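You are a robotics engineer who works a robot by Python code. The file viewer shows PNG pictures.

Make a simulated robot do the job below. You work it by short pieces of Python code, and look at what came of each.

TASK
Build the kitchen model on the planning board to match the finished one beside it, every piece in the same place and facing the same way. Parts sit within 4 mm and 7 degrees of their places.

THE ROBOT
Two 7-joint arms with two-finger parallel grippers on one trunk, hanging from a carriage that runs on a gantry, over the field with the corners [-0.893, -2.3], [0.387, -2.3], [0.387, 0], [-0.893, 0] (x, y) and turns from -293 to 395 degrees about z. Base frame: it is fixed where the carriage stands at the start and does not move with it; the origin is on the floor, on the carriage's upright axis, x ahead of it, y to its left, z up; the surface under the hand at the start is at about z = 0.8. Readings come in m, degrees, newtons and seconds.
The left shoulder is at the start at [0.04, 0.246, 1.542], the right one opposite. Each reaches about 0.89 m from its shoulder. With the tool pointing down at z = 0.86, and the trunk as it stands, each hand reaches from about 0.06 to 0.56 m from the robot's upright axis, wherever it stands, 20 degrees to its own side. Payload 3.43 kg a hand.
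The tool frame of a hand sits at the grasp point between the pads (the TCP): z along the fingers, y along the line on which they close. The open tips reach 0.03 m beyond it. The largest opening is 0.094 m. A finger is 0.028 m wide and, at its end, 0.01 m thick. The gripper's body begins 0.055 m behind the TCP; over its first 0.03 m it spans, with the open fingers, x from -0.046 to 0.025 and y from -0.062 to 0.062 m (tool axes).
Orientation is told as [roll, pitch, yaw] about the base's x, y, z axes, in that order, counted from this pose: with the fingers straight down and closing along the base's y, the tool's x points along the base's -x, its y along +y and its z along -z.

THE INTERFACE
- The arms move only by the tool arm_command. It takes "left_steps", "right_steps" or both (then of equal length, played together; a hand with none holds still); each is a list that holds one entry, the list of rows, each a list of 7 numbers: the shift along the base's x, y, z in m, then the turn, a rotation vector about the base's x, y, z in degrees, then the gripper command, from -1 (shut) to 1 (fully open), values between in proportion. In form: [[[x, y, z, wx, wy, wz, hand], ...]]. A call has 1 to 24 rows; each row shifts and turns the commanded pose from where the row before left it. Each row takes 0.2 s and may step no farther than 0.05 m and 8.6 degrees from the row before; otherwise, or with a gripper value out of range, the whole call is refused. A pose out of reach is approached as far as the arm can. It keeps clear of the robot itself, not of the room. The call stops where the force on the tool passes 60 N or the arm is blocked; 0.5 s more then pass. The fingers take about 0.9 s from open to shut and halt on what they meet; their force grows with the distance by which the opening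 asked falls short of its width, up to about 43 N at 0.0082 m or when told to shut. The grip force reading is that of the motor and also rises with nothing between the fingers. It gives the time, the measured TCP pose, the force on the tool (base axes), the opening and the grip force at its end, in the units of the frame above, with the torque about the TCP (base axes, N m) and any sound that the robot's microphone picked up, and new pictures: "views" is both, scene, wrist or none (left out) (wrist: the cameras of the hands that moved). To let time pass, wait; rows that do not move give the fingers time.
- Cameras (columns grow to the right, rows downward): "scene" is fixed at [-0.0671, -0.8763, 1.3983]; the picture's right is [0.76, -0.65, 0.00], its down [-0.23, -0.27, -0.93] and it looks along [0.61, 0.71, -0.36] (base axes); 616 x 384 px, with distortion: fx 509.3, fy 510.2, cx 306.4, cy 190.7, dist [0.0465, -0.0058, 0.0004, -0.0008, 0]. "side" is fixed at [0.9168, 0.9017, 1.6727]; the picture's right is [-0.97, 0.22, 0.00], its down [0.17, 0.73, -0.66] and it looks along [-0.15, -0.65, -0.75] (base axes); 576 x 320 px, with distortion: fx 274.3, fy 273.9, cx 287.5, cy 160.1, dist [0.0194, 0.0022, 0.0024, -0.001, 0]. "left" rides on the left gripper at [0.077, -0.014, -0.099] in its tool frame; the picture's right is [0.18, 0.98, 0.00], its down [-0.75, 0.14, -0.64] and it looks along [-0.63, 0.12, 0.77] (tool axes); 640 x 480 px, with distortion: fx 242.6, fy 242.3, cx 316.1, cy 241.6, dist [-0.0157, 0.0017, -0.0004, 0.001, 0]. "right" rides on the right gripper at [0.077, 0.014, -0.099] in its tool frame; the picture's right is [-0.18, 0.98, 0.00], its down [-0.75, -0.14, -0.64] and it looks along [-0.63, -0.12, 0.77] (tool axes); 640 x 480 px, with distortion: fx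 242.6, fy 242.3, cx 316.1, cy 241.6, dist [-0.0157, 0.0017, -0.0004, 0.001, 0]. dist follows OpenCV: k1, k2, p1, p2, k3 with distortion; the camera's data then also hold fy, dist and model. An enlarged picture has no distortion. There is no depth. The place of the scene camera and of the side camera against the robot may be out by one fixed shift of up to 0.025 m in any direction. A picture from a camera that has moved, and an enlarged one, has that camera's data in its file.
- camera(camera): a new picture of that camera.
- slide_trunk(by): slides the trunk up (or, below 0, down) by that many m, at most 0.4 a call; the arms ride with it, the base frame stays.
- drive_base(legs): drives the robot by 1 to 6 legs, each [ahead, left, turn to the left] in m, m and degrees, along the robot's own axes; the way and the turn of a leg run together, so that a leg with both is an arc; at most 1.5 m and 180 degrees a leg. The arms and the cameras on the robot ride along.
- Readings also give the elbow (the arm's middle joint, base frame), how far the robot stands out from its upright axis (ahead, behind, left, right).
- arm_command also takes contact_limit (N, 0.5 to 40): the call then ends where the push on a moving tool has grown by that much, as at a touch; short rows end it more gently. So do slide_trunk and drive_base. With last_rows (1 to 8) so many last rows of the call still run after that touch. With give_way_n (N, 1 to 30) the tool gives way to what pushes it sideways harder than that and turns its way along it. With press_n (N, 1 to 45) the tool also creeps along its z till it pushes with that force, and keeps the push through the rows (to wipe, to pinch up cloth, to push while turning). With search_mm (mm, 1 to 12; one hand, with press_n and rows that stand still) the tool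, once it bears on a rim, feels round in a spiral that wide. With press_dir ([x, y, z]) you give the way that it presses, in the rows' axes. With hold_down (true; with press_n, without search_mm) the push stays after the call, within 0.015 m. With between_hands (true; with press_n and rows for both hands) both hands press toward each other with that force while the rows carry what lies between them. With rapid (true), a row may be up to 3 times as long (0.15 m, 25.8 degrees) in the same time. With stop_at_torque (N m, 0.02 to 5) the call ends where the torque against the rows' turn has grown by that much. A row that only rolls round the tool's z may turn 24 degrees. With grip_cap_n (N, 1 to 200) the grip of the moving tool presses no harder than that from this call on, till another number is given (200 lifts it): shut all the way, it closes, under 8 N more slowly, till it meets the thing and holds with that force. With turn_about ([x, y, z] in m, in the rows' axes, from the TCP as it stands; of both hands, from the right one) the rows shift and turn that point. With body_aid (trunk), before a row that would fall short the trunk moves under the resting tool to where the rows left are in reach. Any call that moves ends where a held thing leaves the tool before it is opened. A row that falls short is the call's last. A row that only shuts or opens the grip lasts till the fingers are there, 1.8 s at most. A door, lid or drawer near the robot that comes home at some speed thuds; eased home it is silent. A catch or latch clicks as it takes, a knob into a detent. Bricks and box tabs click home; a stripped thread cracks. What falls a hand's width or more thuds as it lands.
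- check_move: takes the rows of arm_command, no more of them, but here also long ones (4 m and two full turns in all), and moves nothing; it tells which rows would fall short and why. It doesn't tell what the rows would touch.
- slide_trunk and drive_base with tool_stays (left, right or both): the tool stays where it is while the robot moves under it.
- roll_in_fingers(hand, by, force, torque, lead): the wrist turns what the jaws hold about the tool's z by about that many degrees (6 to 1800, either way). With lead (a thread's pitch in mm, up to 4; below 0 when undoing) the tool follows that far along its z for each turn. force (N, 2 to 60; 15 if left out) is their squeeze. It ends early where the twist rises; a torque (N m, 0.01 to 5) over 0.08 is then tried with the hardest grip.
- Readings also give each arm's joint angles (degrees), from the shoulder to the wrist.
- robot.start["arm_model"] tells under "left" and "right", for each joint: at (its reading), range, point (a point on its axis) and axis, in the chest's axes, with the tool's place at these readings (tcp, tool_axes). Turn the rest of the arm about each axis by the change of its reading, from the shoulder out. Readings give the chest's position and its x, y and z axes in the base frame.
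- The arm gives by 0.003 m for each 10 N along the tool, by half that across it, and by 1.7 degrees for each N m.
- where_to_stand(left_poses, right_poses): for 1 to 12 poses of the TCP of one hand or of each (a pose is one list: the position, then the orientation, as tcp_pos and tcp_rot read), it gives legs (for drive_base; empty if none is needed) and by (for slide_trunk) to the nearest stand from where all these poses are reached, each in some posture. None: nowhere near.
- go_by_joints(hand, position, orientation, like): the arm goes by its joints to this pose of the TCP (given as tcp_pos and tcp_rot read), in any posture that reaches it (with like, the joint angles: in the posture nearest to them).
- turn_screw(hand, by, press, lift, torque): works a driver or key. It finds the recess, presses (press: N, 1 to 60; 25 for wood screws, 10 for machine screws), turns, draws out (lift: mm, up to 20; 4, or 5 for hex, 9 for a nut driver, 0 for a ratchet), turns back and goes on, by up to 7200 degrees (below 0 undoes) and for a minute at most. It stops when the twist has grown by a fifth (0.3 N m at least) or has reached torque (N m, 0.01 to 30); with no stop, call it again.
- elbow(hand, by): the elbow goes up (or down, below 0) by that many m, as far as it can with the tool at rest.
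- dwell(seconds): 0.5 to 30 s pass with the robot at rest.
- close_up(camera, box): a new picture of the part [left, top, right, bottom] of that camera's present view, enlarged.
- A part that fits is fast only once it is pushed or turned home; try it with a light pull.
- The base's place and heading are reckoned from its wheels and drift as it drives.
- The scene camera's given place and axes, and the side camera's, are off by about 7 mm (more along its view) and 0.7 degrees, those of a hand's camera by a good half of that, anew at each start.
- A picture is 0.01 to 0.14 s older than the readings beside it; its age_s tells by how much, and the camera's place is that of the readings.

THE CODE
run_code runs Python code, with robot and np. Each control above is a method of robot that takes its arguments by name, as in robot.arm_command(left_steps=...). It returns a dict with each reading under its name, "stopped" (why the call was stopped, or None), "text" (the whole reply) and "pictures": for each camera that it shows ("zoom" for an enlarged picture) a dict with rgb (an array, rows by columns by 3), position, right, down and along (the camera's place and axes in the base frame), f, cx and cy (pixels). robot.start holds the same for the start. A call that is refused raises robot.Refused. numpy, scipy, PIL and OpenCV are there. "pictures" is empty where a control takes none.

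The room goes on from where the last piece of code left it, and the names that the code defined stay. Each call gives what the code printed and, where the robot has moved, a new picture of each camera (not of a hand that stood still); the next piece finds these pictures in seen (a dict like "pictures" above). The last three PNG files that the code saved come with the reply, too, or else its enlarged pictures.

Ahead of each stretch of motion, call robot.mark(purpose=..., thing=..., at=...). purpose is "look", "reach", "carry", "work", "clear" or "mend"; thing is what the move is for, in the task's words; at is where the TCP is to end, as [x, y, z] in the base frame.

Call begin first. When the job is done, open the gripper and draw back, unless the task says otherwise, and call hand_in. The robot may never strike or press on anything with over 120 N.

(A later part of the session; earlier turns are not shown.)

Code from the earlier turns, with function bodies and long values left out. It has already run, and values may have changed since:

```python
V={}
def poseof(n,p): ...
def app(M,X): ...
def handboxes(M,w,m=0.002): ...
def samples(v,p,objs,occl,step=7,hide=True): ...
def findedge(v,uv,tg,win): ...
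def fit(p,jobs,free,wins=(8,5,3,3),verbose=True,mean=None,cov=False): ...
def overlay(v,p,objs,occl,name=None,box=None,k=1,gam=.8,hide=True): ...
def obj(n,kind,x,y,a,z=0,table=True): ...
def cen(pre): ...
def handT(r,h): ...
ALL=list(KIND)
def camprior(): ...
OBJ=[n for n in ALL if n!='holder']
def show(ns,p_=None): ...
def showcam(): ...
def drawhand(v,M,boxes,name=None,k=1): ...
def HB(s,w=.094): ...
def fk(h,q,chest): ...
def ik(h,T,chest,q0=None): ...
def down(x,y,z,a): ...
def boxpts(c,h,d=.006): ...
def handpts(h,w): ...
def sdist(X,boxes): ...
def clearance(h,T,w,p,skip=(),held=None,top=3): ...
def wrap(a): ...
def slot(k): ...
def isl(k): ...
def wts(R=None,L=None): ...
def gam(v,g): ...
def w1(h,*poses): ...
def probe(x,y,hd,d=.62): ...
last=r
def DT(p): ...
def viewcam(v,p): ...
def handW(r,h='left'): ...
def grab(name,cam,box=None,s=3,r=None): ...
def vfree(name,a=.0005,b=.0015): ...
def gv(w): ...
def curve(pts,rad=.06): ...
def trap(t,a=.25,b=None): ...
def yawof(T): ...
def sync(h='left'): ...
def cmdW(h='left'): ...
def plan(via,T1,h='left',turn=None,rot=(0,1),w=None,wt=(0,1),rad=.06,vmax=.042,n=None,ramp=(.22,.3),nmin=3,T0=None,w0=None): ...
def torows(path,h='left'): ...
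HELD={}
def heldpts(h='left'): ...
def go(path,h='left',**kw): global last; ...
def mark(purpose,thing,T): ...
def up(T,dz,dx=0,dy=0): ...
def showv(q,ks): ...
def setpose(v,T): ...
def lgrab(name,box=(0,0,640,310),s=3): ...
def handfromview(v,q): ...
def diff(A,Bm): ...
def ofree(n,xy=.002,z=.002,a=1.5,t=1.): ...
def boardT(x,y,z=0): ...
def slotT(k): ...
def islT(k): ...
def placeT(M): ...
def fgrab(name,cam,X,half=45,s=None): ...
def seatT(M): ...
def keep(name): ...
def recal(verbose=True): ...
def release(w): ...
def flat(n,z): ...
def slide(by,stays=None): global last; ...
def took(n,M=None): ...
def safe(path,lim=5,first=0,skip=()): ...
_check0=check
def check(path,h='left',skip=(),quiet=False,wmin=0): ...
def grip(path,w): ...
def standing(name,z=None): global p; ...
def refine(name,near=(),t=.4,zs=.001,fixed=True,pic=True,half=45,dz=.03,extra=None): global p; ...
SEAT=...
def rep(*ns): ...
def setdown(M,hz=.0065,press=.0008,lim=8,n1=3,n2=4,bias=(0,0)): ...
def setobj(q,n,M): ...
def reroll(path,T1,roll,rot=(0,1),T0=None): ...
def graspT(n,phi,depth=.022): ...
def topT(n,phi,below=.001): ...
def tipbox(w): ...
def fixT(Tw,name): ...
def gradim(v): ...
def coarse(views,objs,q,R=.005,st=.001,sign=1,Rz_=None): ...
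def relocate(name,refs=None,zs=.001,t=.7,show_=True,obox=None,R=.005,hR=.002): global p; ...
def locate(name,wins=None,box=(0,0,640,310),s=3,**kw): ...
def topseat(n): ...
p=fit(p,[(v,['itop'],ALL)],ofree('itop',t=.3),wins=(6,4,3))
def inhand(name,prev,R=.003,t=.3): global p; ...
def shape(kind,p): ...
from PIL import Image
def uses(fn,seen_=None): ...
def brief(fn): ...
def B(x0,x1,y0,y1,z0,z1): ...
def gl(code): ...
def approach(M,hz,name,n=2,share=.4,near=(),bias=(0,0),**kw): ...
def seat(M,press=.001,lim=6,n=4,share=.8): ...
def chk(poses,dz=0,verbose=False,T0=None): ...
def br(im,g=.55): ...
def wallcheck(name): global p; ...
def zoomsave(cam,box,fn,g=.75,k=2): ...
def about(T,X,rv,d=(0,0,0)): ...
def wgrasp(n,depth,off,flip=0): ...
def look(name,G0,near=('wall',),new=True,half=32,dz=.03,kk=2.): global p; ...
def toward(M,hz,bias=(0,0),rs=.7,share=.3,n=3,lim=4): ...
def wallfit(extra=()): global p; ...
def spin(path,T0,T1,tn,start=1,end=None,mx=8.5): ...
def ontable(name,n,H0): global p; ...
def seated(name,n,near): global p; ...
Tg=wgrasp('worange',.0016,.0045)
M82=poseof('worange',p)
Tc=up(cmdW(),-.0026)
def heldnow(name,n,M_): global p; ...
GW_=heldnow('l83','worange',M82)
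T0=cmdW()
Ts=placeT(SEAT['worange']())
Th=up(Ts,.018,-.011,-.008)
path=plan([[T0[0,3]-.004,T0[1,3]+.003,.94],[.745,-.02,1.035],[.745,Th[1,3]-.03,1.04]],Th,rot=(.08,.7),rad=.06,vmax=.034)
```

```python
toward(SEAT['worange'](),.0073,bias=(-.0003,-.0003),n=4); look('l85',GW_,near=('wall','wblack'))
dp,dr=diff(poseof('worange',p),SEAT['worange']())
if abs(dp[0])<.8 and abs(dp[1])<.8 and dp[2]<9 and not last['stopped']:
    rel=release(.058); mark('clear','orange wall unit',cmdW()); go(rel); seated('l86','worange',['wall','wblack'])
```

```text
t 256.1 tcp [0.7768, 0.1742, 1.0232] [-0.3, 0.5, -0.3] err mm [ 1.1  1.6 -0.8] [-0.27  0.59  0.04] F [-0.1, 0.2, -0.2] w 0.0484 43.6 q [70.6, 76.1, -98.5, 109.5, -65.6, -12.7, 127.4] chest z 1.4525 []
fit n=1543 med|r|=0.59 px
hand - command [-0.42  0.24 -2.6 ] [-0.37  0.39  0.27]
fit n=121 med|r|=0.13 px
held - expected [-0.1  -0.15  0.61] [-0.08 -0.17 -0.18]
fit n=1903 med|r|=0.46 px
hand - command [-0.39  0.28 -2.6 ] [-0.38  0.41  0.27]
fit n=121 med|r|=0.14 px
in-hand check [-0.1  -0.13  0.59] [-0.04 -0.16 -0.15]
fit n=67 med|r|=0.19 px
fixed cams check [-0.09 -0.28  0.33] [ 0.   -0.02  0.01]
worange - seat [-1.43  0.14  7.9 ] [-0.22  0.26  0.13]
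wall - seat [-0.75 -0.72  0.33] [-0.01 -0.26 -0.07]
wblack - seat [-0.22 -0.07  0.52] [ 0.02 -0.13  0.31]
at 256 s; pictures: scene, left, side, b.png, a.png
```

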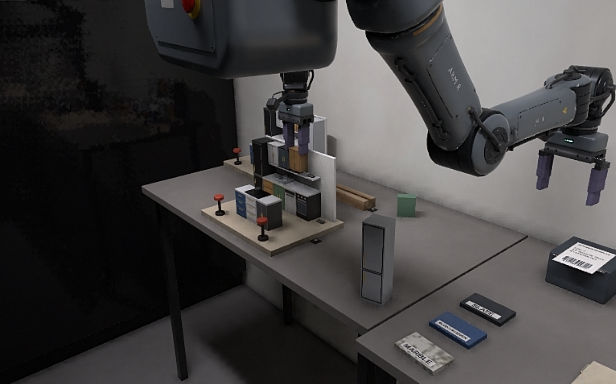

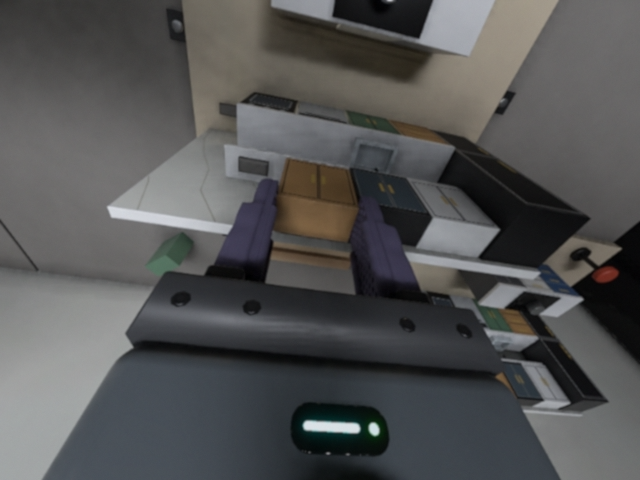

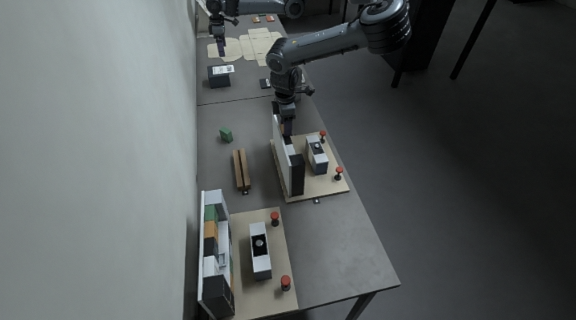

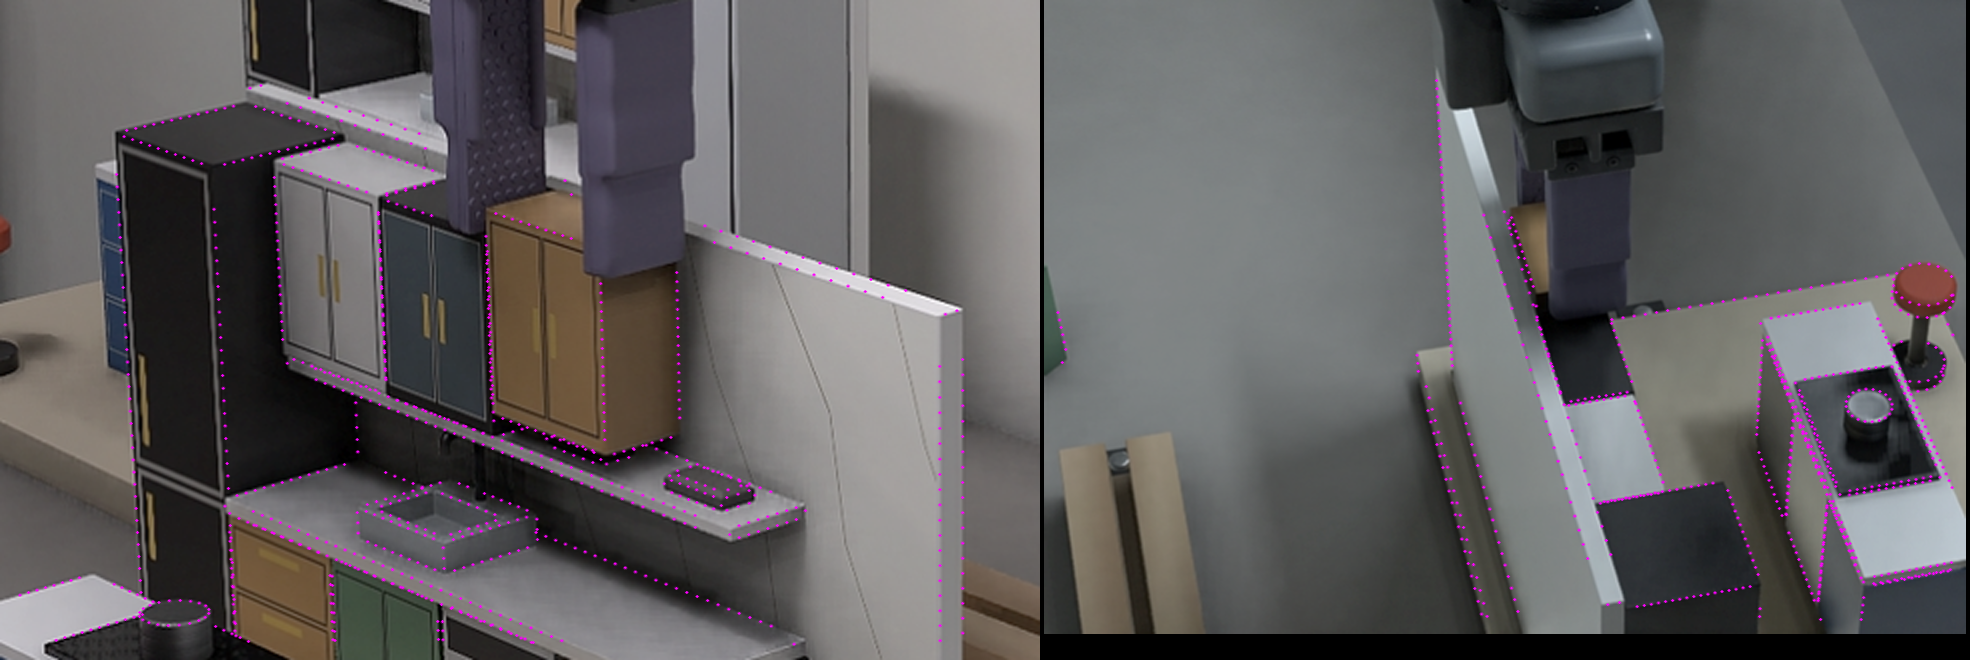

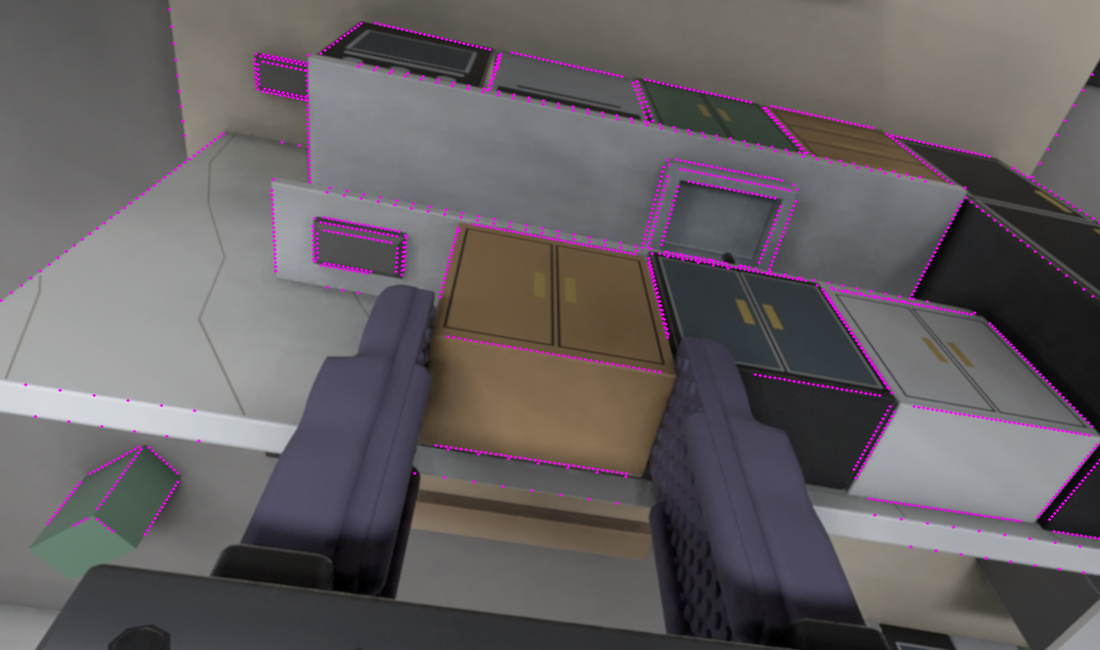

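```python
go(plan([],up(cmdW(),-.0003,.0014,0),n=2),contact_limit=4); look('l86',GW_,near=('wall','wblack'))
dp,dr=diff(poseof('worange',p),SEAT['worange']())
if abs(dp[0])<.8 and abs(dp[1])<.8 and dp[2]<9 and not last['stopped']:
    rel=release(.058); mark('clear','orange wall unit',cmdW()); go(rel); seated('l87','worange',['wall','wblack'])
```

```text
t 256.8 tcp [0.7774, 0.1734, 1.0214] [-0.3, 0.5, -0.2] err mm [ 0.3  0.8 -2.3] [-0.27  0.59  0.14] F [0.3, -1.0, -0.3] w 0.0484 42.8 q [70.7, 75.9, -98.4, 109.0, -65.6, -12.6, 127.3] chest z 1.4525 []
fit n=1544 med|r|=0.60 px
hand - command [-0.2   0.75 -2.31] [-0.35  0.4   0.3 ]
fit n=121 med|r|=0.26 px
held - expected [ 0.25 -0.09 -0.17] [-0.07 -0.14 -0.07]
fit n=1906 med|r|=0.50 px
hand - command [-0.17  0.76 -2.32] [-0.35  0.42  0.3 ]
fit n=121 med|r|=0.25 px
in-hand check [ 0.24 -0.08 -0.16] [-0.04 -0.13 -0.05]
fit n=65 med|r|=0.16 px
fixed cams check [0.45 0.25 0.06] [-0.01  0.02  0.03]
worange - seat [0.16 0.7  7.88] [-0.2   0.27  0.18]
wall - seat [-0.74 -0.76  0.33] [-0.   -0.27 -0.08]
wblack - seat [-0.2  -0.28  0.63] [ 0.01 -0.12  1.16]
t 257.5 tcp [0.7775, 0.1734, 1.0213] [-0.3, 0.5, -0.2] err mm [ 0.4  0.8 -2.4] [-0.27  0.59  0.14] F [0.3, -0.4, 0.1] w 0.0574 0.1 q [70.6, 75.9, -98.4, 109.0, -65.6, -12.6, 127.3] chest z 1.4525 []
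fit n=1695 med|r|=0.64 px
hand - command [ 0.11  0.94 -2.59] [-0.31  0.37  0.31]
fit n=2009 med|r|=0.43 px
worange - seat [0.47 0.07 0.33] [-0.02 -0.12 -0.06]
wall - seat [-0.76 -0.83  0.32] [ 0.   -0.28 -0.08]
wblack - seat [-0.19 -0.21  0.64] [-0.   -0.11  1.17]
at 258 s; pictures: scene, left, side, b.png, a.png
```

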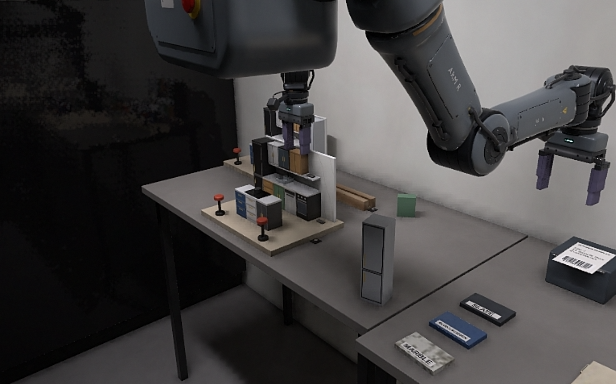

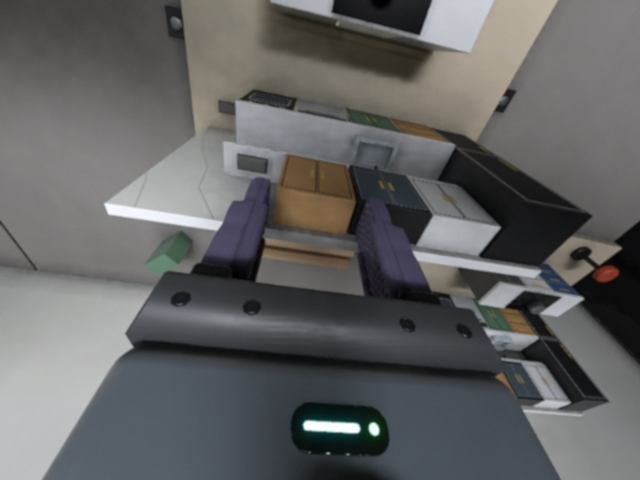

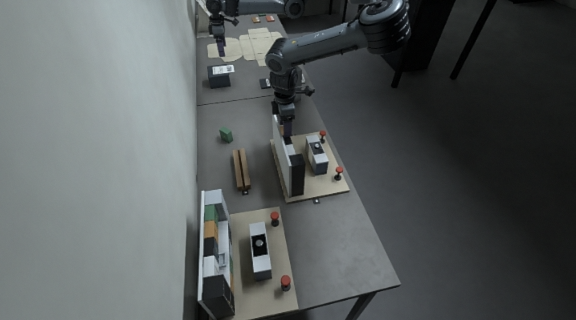

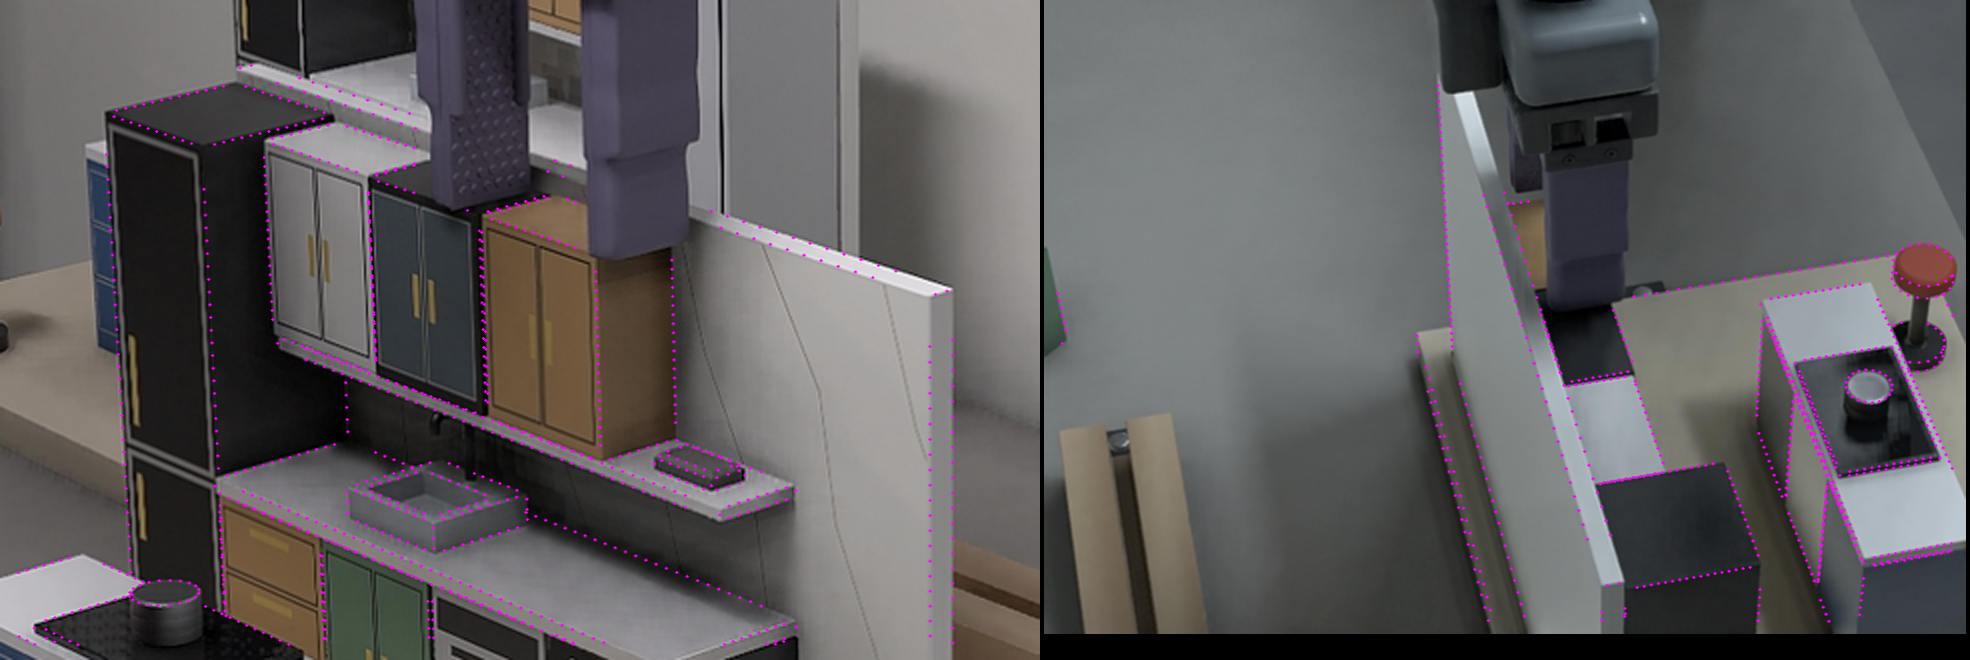

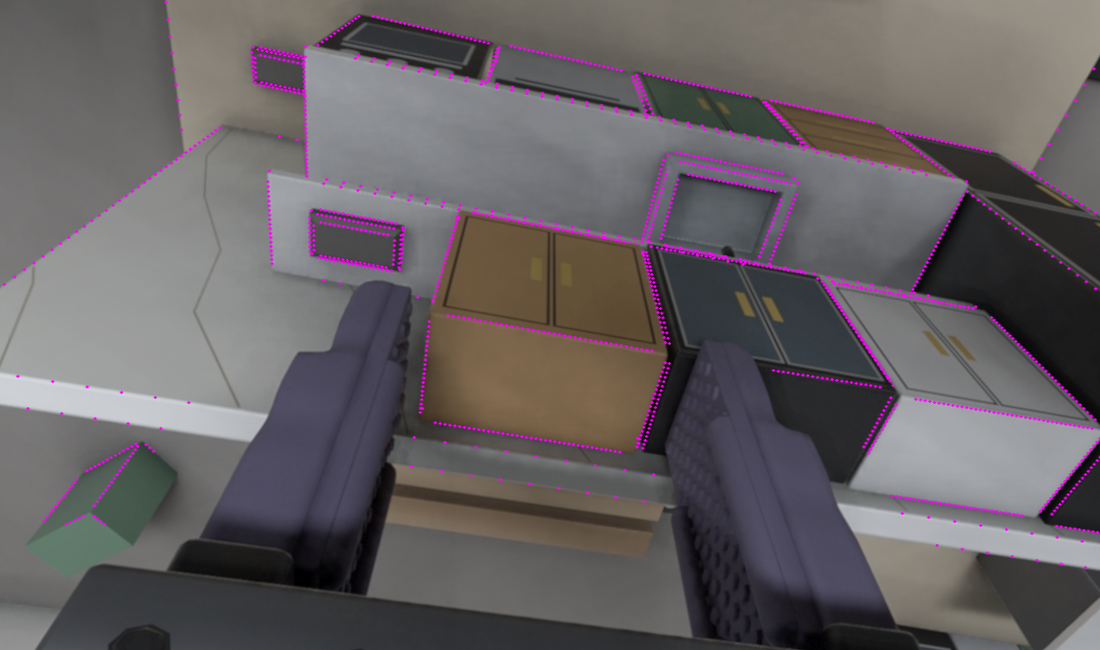

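```python
T0=cmdW(); Tg=wgrasp('wgreen',.0025,.0045)
path=plan([[T0[0,3]-.003,T0[1,3]-.004,1.066],[.88,.07,1.06],[Tg[0,3]-.004,Tg[1,3],.96]],Tg,w=.062,wt=(.25,.6),rot=(.1,.9),rad=.05,ramp=(.18,.25),turn=p['wgreen.a']-yawof(T0))
ok=safe(path,first=1)
print('camera at',app(Tg,np.array([.077,-.014,-.099])))
print(brief(_check0)[:1500]); print(brief(clearance)[:1500])
```

```text
22 rows: wall 4; wall 7; wall 17; wall 30; wall 36; wall 37; wall 36; wall 36; wall 41; wall 49; wall 61; wall 73; wall 88; wgreen 104; wgreen 91; wgreen 73; wgreen 52; wgreen 33; wgreen 18; wgreen 8; wgreen 6; wgreen 6;
every row is in reach
camera at [1.0578 0.0324 0.9851]
h wmin hp sk w list + NULL skip CALL1 h HELD CONTAINS_OP0 to L1 HELD h BINARY_SUBSCR 0 BINARY_SUBSCR BUILD_LIST1 to L2 BUILD_LIST0 + sk heldpts + NULL h CALL1 hp BUILD_LIST0 o cmdW + NULL h CALL1 A path GET_ITER to L4 UNPACK_SEQUENCE2 T w T copy + NULL|self CALL0 M, A None 3 BUILD_SLICE2 3 BUILD_TUPLE2 BINARY_SUBSCR T None 3 BUILD_SLICE2 3 BUILD_TUPLE2 BINARY_SUBSCR + 2 / M None 3 BUILD_SLICE2 3 BUILD_TUPLE2 STORE_SUBSCR o append + NULL|self min + NULL h hp sk w wmin BUILD_TUPLE5 <code object <genexpr> at 0x7f04d0bfe890, file "<string>", line 48> MAKE_FUNCTION closure M, T BUILD_TUPLE2 GET_ITER CALL0 CALL1 CALL1 POP_TOP T A to L3 END_FOR POP_TOP quiet TO_BOOL to L5 print + NULL len + NULL path CALL1 'rows; clearance:' ' ' join + NULL|self <code object <genexpr> at 0x7f04d00f2b30, file "<string>", line 50> MAKE_FUNCTION o GET_ITER CALL0 CALL1 CALL3 POP_TOP len + NULL path CALL1 24 bool(<=) to L5 print + NULL robot check_move () BUILD_MAP0 h '_steps' + torows + NULL path h CALL2 0 BINARY_SUBSCR BUILD_LIST1 BUILD_MAP1 DICT_MERGE1 CALL_FUNCTION_EX1 'text' BINARY_SUBSCR None 600 BINARY_SLICE CALL1 POP_TOP o RETURN_VALUE
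np concatenate + NULL|self handpts + NULL h, w CALL2 CALL1 X held to L1 np concatenate + NULL|self X, held BUILD_LIST2 CALL1 X app + NULL T, X CALL2 X BUILD_LIST0 out KIND GET_ITER to L4 n n, skip CONTAINS_OP0 to L3 to L2 out append + NULL|self round + NULL 1000 sdist + NULL X wboxes + NULL n, p CALL2 CALL2 * 1 CALL2 n BUILD_TUPLE2 CALL1 POP_TOP to L2 END_FOR POP_TOP out append + NULL|self round + NULL 1000 X None None BUILD_SLICE2 2 BUILD_TUPLE2 BINARY_SUBSCR min + NULL|self CALL0 p 'zt' BINARY_SUBSCR - * 1 CALL2 'table' BUILD_TUPLE2 CALL1 POP_TOP sorted + NULL out CALL1 None top BINARY_SLICE GET_ITER a b SWAP3 BUILD_LIST0 SWAP2 GET_ITER to L6 UNPACK_SEQUENCE2 a, b float + NULL a CALL1 b BUILD_TUPLE2 LIST_APPEND2 to L5 END_FOR POP_TOP SWAP3 b a RETURN_VALUE SWAP2 POP_TOP SWAP3 b a RERAISE0
at 258 s; pictures: scene, side
```

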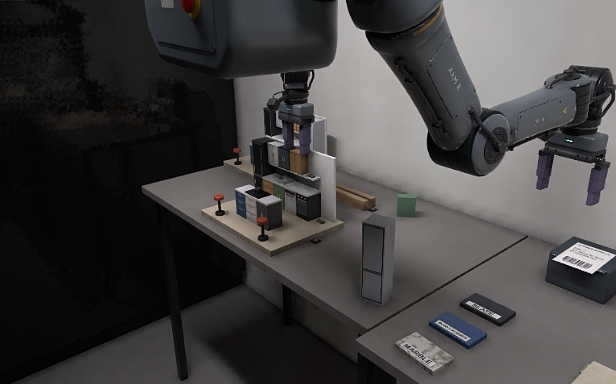

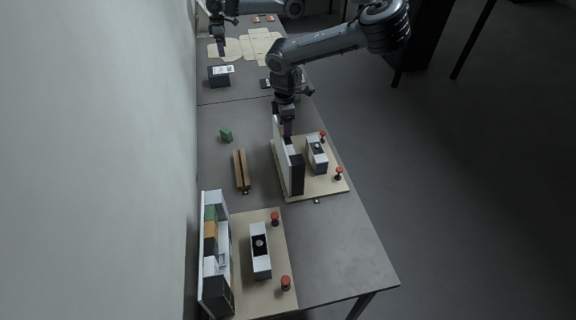

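```python
def hit(cam,u,v_,z):
    c_=robot.camera(camera=cam)['pictures'][cam]; d_=np.array(c_['along'])+np.array(c_['right'])*(u-c_['cx'])/c_['f']+np.array(c_['down'])*(v_-c_['cy'])/c_['f']
    o_=np.array(c_['position']); return o_+d_*(z-o_[2])/d_[2]
for uv in [(197,105),(196.5,150),(197,190)]: print(hit('side',*uv,.7993))
for uv in [(527,237),(480,222),(420,203)]: print(hit('scene',*uv,.7993))
print('wgreen check',hit('side',226,139,.7993))
```

```text
[ 1.1158 -0.3298  0.7993]
[ 1.1211 -0.0006  0.7993]
[1.121  0.2194 0.7993]
[ 1.1632 -0.3339  0.7993]
[ 1.1534 -0.2007  0.7993]
[ 1.1379 -0.0035  0.7993]
wgreen check [ 0.9891 -0.0417  0.7993]
at 258 s; pictures: none, as the robot has not moved
```

```python
if ok or True:
    mark('reach','green wall unit',Tg); go(path)
    locate('l88'); refine('l88',['wgreen'],dz=.04,half=32,extra=ofree('wgreen',xy=.002,z=.0001,a=1,t=0))
    print('hand vs depth 4, offset 4.5:',diff(V['l88']['H'],wgrasp('wgreen',.004,.0045)))
```

```text
t 262.4 tcp [1.0083, -0.0267, 0.8851] [-0.3, 0.2, -140.5] err mm [ 0.3  0.3 -0.5] [ 0.36  0.04 -0.13] F [0.1, -0.5, 0.0] w 0.0618 0.0 q [65.5, 1.5, -141.5, 15.3, -43.7, 35.4, -2.2] chest z 1.4499 []
fit n=194 med|r|=0.35 px
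hand - command [-1.76 -0.06 -2.18] [-0.02  0.23  0.16]
fit n=313 med|r|=0.30 px
hand - command [-1.78 -0.07 -2.22] [-0.06  0.27  0.15]
hand vs depth 4, offset 4.5: (array([-1.74, -0.04, -0.72]), array([-0.06,  0.27,  0.22]))
at 262 s; pictures: scene, left, side, a.png, b.png
```

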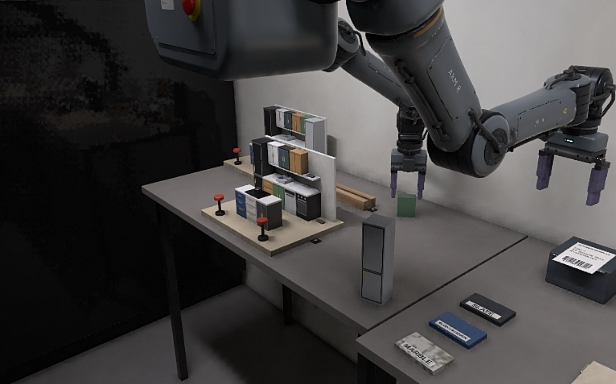

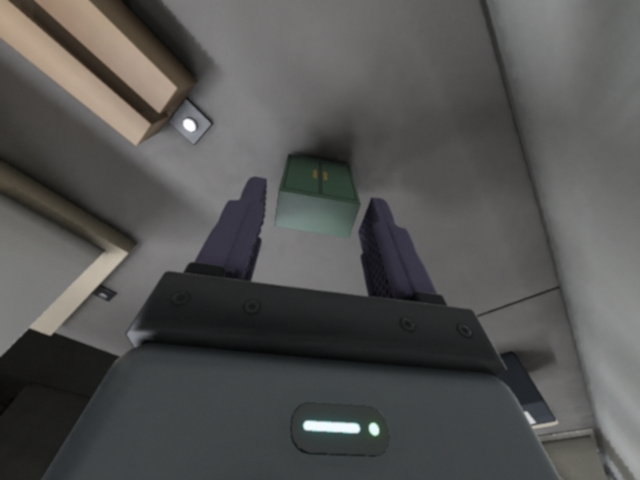

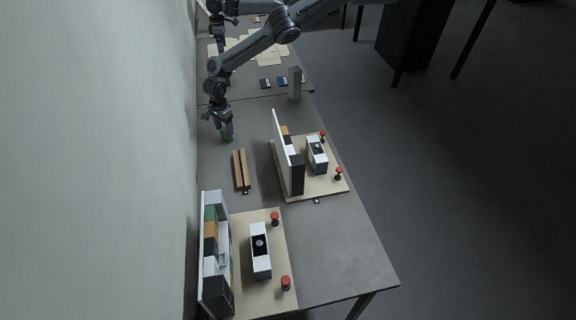

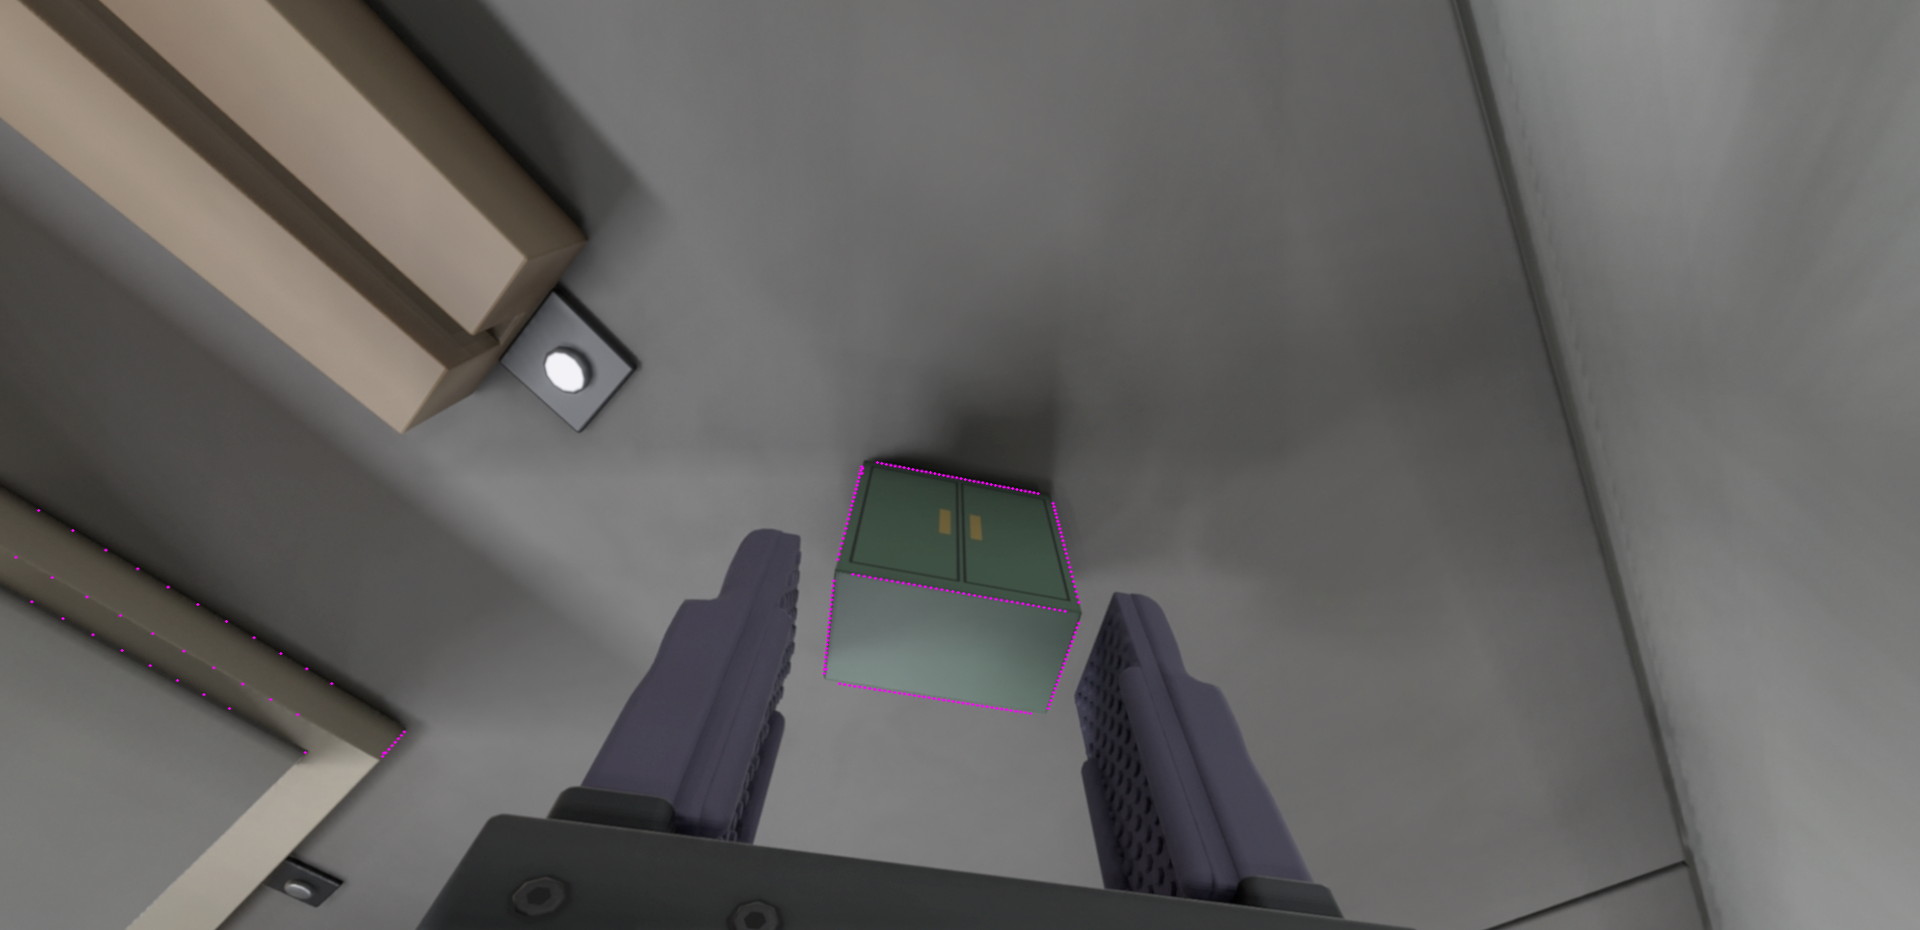

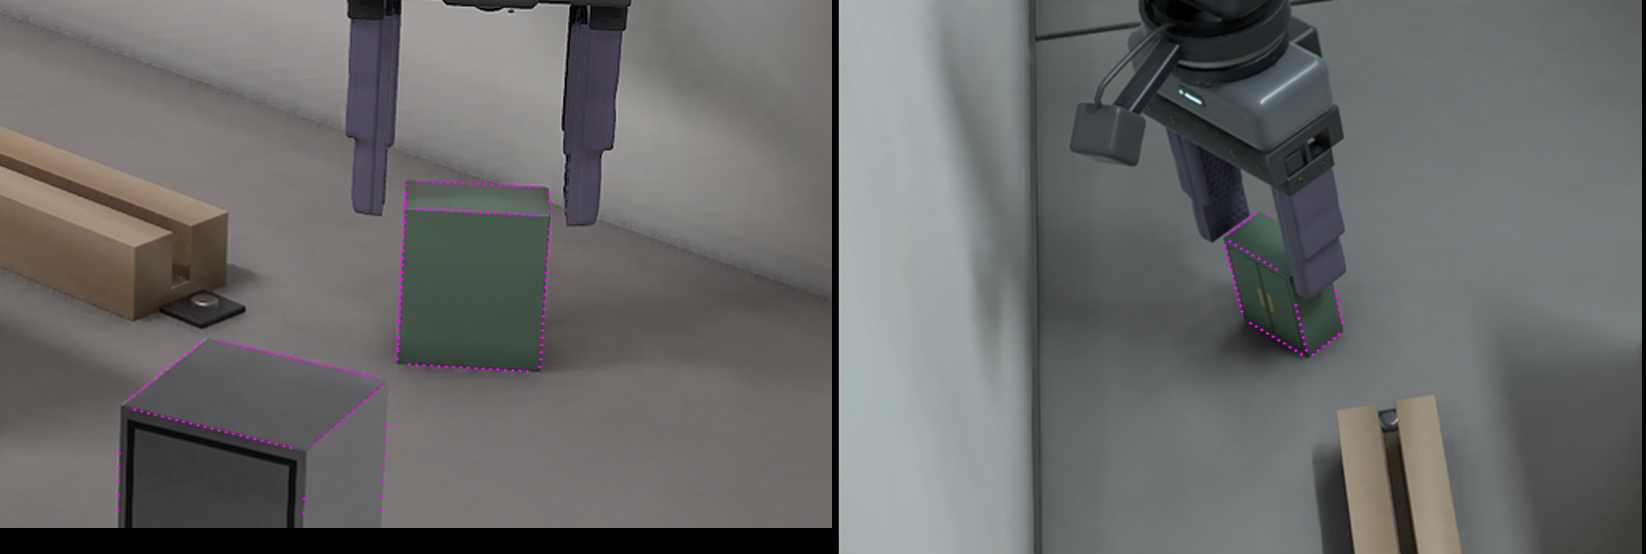

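```python
M88=poseof('wgreen',p); go([(cmdW(),0.)]*2); GW_=heldnow('l89','wgreen',M88)
T0=cmdW(); Ts=placeT(SEAT['wgreen']()); Th=up(Ts,.017,-.011,-.008)
path=plan([[T0[0,3]-.006,T0[1,3]-.002,.94],[.85,-.04,1.02],[.74,-.02,1.035],[.742,Th[1,3]-.025,1.04]],Th,rot=(.06,.88),rad=.05,vmax=.034,turn=(yawof(Th)-yawof(T0))%360)
ok=safe(path,first=1,lim=9)
```

```text
t 263.6 tcp [1.0082, -0.0263, 0.885] [-0.2, 0.2, -140.4] err mm [ 0.2  0.7 -0.6] [ 0.28 -0.03 -0.03] F [-0.3, -0.7, 0.3] w 0.0486 43.3 q [65.5, 1.6, -141.2, 15.3, -43.8, 35.2, -2.4] chest z 1.4499 []
fit n=158 med|r|=0.35 px
hand - command [-0.99 -0.01 -1.79] [-0.08  0.2   0.01]
fit n=150 med|r|=0.34 px
[[-1.     -0.0029 -0.0051 -0.0034]
 [-0.0029  1.     -0.001   0.0007]
 [ 0.0051 -0.001  -1.      0.0851]] depth 4.2727489808563615
21 rows: table 3; table 10; table 22; table 39; table 59; table 77; wall 88; wall 86; wall 80; wall 79; wall 60; wall 42; wall 35; wall 29; wall 27; wall 28; wall 20; wall 17; wall 14; worange 11; worange 10;
every row is in reach
at 264 s; pictures: scene, left, side, c.png
```

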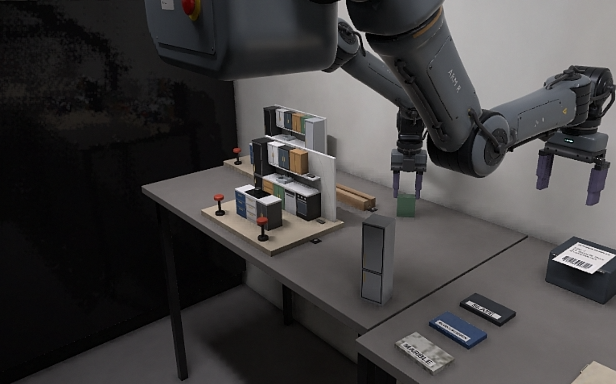

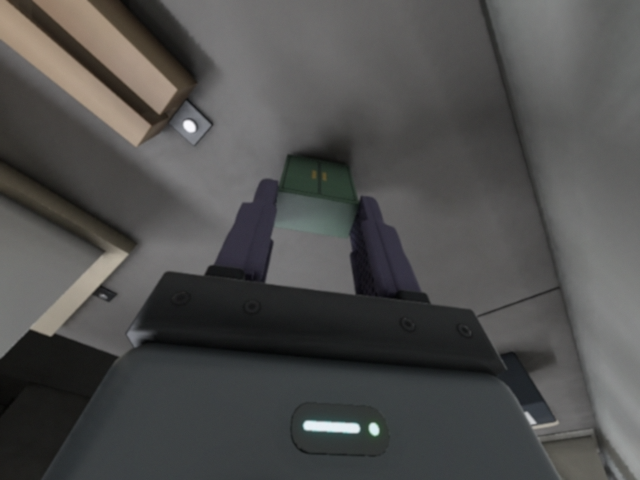

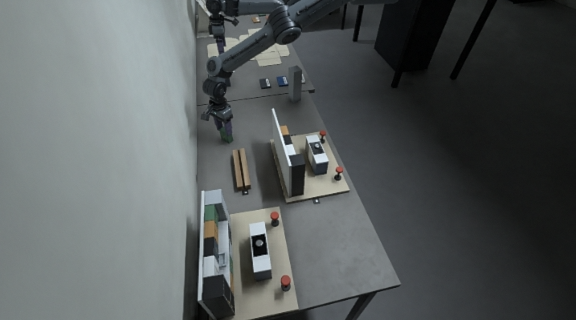

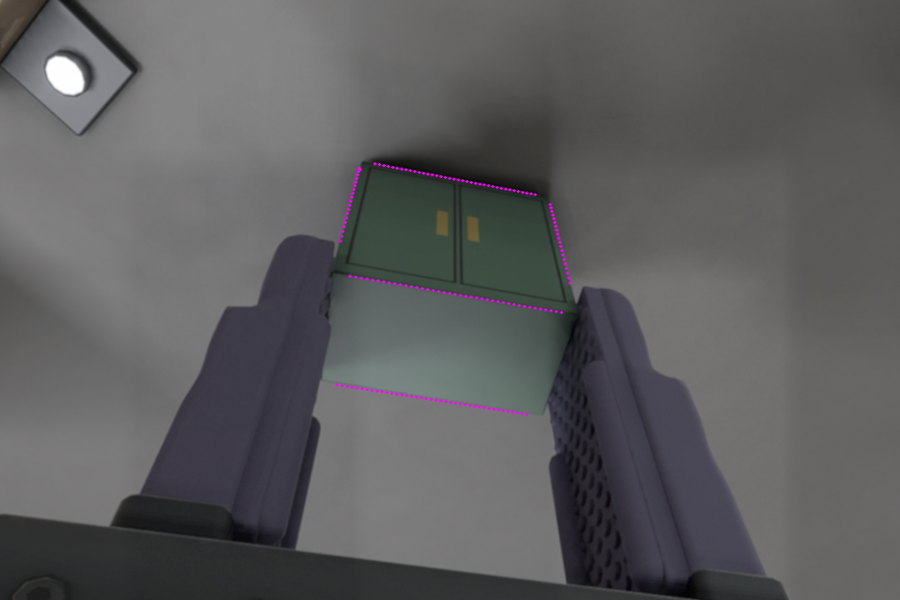

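```python
if ok:
    mark('carry','green wall unit',Ts); go(path); look('l90',GW_,near=('wall','worange'))
```

```text
t 268.1 tcp [0.7668, 0.114, 1.0318] [-0.4, -0.1, 0.2] err mm [ 0.3  0.8 -0.1] [-0.35  0.47  0.07] F [-0.9, 0.0, -0.5] w 0.0486 43.2 q [72.4, 70.7, -99.9, 115.3, -67.5, -16.2, 138.8] chest z 1.4543 []
fit n=1653 med|r|=0.68 px
hand - command [ 0.11  0.47 -2.52] [-0.38  0.37  0.24]
fit n=123 med|r|=0.24 px
held - expected [-0.16  0.12  0.77] [ 0.11 -0.71 -0.23]
fit n=1983 med|r|=0.50 px
hand - command [ 0.36  0.75 -2.41] [-0.46  0.43  0.27]
fit n=115 med|r|=0.15 px
in-hand check [ 0.27 -0.02 -0.56] [ 0.13  0.12 -0.27]
fit n=93 med|r|=0.41 px
fixed cams check [-0.15 -0.51 -0.06] [ 0.   -0.04 -0.04]
wgreen - seat [-11.39  -8.08  14.47] [-0.43  0.44  0.24]
wall - seat [-0.7  -0.62  0.38] [-0.02 -0.29 -0.05]
worange - seat [0.51 0.19 0.38] [ 0.01 -0.11 -0.07]
at 268 s; pictures: scene, left, side, b.png, a.png
```

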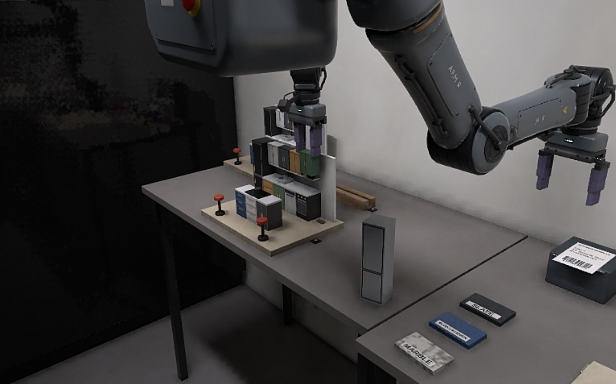

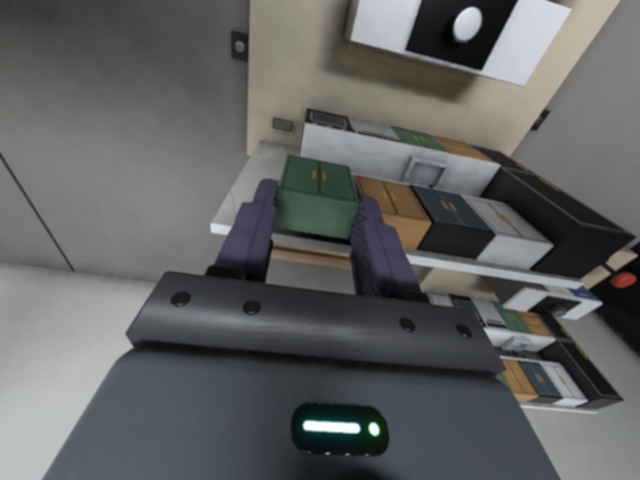

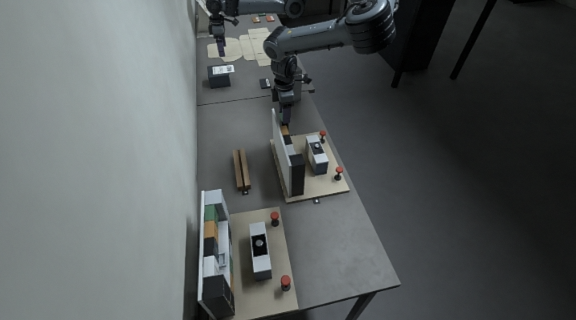

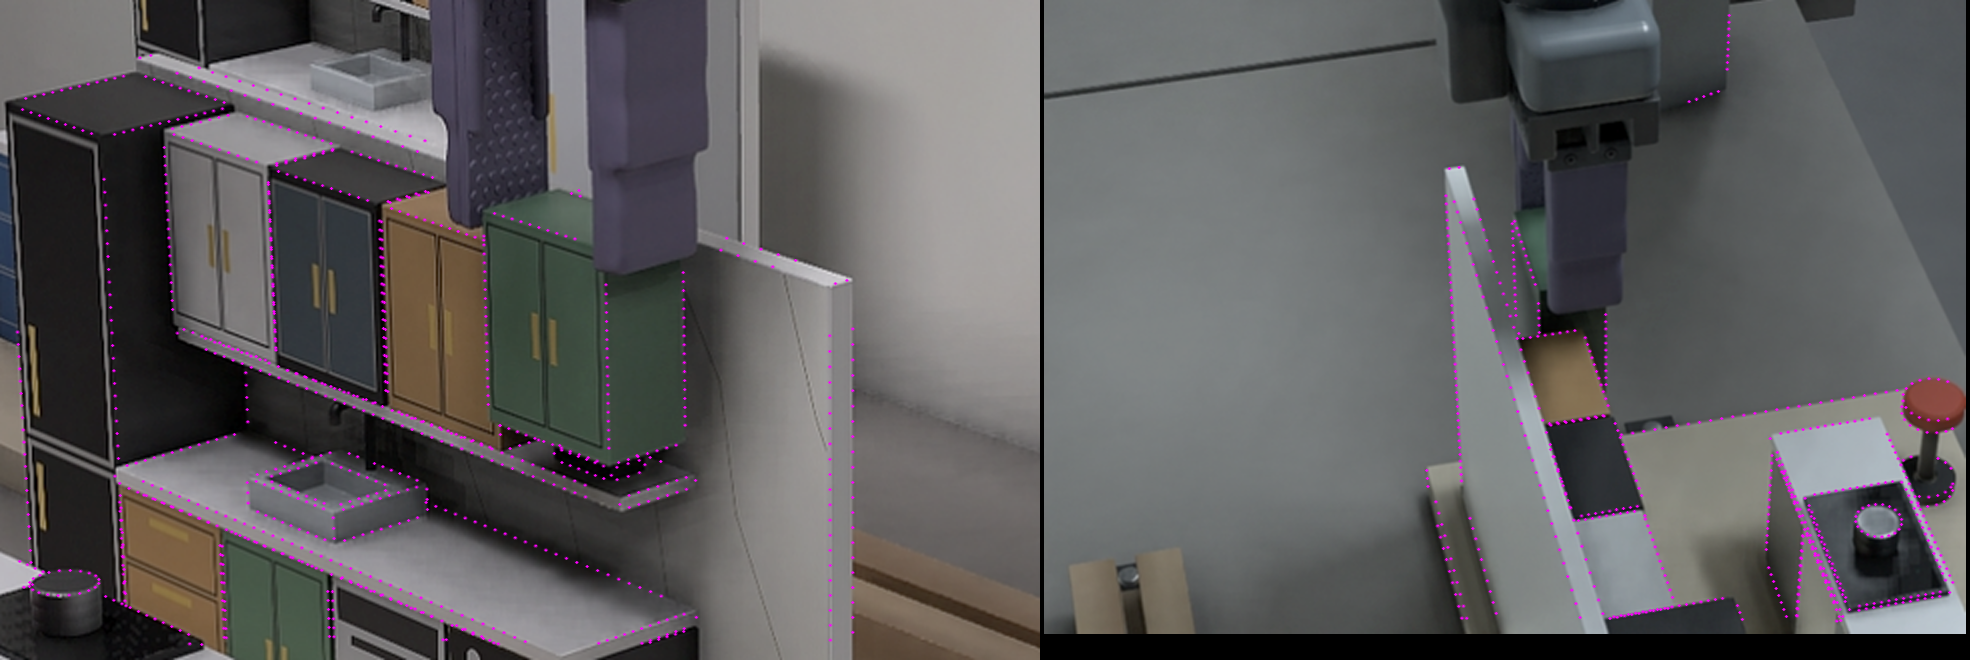

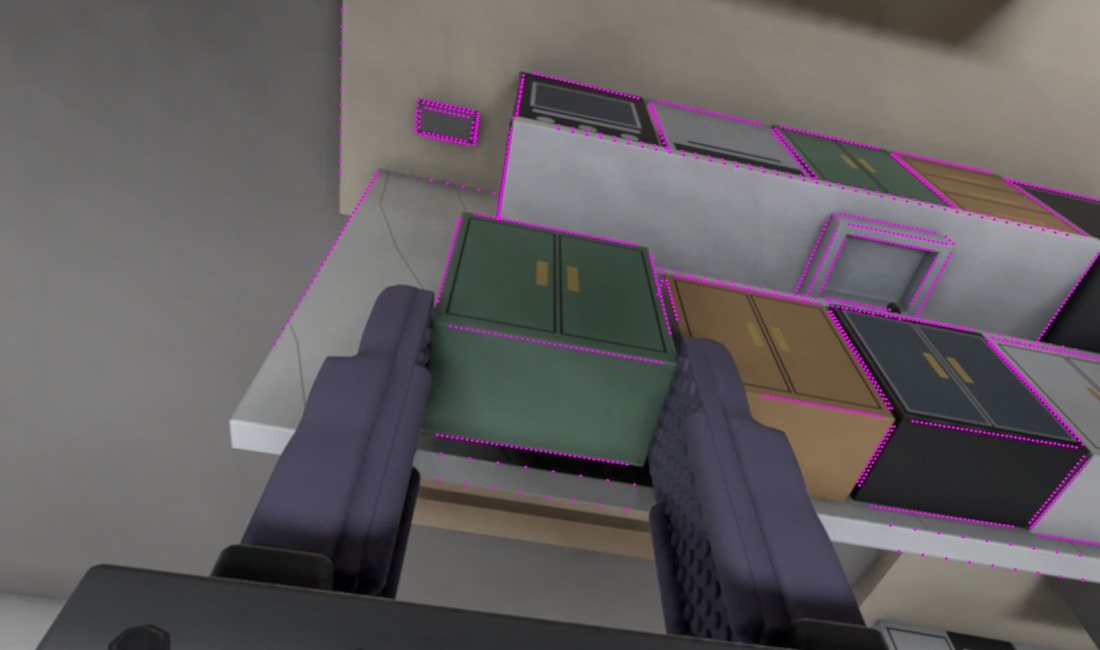

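```python
toward(SEAT['wgreen'](),.0060,bias=(.0001,-.0002),n=4); look('l91',GW_,near=('wall','worange'))
dp,dr=diff(poseof('wgreen',p),SEAT['wgreen']())
if abs(dp[0])<.8 and abs(dp[1])<.8 and dp[2]<9 and not last['stopped']:
    rel=release(.058); mark('clear','green wall unit',cmdW()); go(rel); seated('l92','wgreen',['wall','worange'])
```

```text
t 269.3 tcp [0.7783, 0.1216, 1.0231] [0.0, -0.6, 0.2] err mm [ 0.7  0.7 -0.3] [-0.25  0.28  0.25] F [0.5, 0.0, -0.2] w 0.0486 43.2 q [71.7, 69.9, -100.0, 112.3, -66.4, -16.1, 136.5] chest z 1.4543 []
fit n=1625 med|r|=0.67 px
hand - command [ 0.32 -0.1  -2.19] [-0.38  0.4   0.33]
fit n=115 med|r|=0.21 px
held - expected [-0.55  0.08  1.66] [ 0.01 -0.15 -0.15]
fit n=1964 med|r|=0.50 px
hand - command [ 0.42 -0.02 -2.18] [-0.4   0.43  0.34]
fit n=122 med|r|=0.15 px
in-hand check [-0.04  0.2   0.32] [ 0.13 -0.62 -0.17]
fit n=71 med|r|=0.23 px
fixed cams check [ 0.04  0.22 -0.3 ] [-0.02 -0.02  0.  ]
wgreen - seat [ 0.16 -0.72  6.16] [-0.04  0.16  0.16]
wall - seat [-0.66 -0.53  0.39] [-0.06 -0.32 -0.06]
worange - seat [0.45 0.05 0.43] [ 0.04 -0.08  0.11]
t 270.3 tcp [0.7782, 0.1214, 1.0231] [0.0, -0.6, 0.2] err mm [ 0.6  0.5 -0.3] [-0.25  0.28  0.25] F [0.6, 0.6, -0.7] w 0.0577 0.0 q [71.7, 69.9, -100.0, 112.3, -66.4, -16.2, 136.5] chest z 1.4543 []
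fit n=1779 med|r|=0.67 px
hand - command [ 0.3  -0.23 -2.4 ] [-0.36  0.41  0.37]
fit n=2091 med|r|=0.43 px
wgreen - seat [-0.13  0.59  0.37] [ 0.08 -0.05 -0.25]
wall - seat [-0.65 -0.56  0.33] [-0.03 -0.3  -0.07]
worange - seat [0.46 0.04 0.5 ] [ 0.01 -0.1   0.12]
at 270 s; pictures: scene, left, side, b.png, a.png
```

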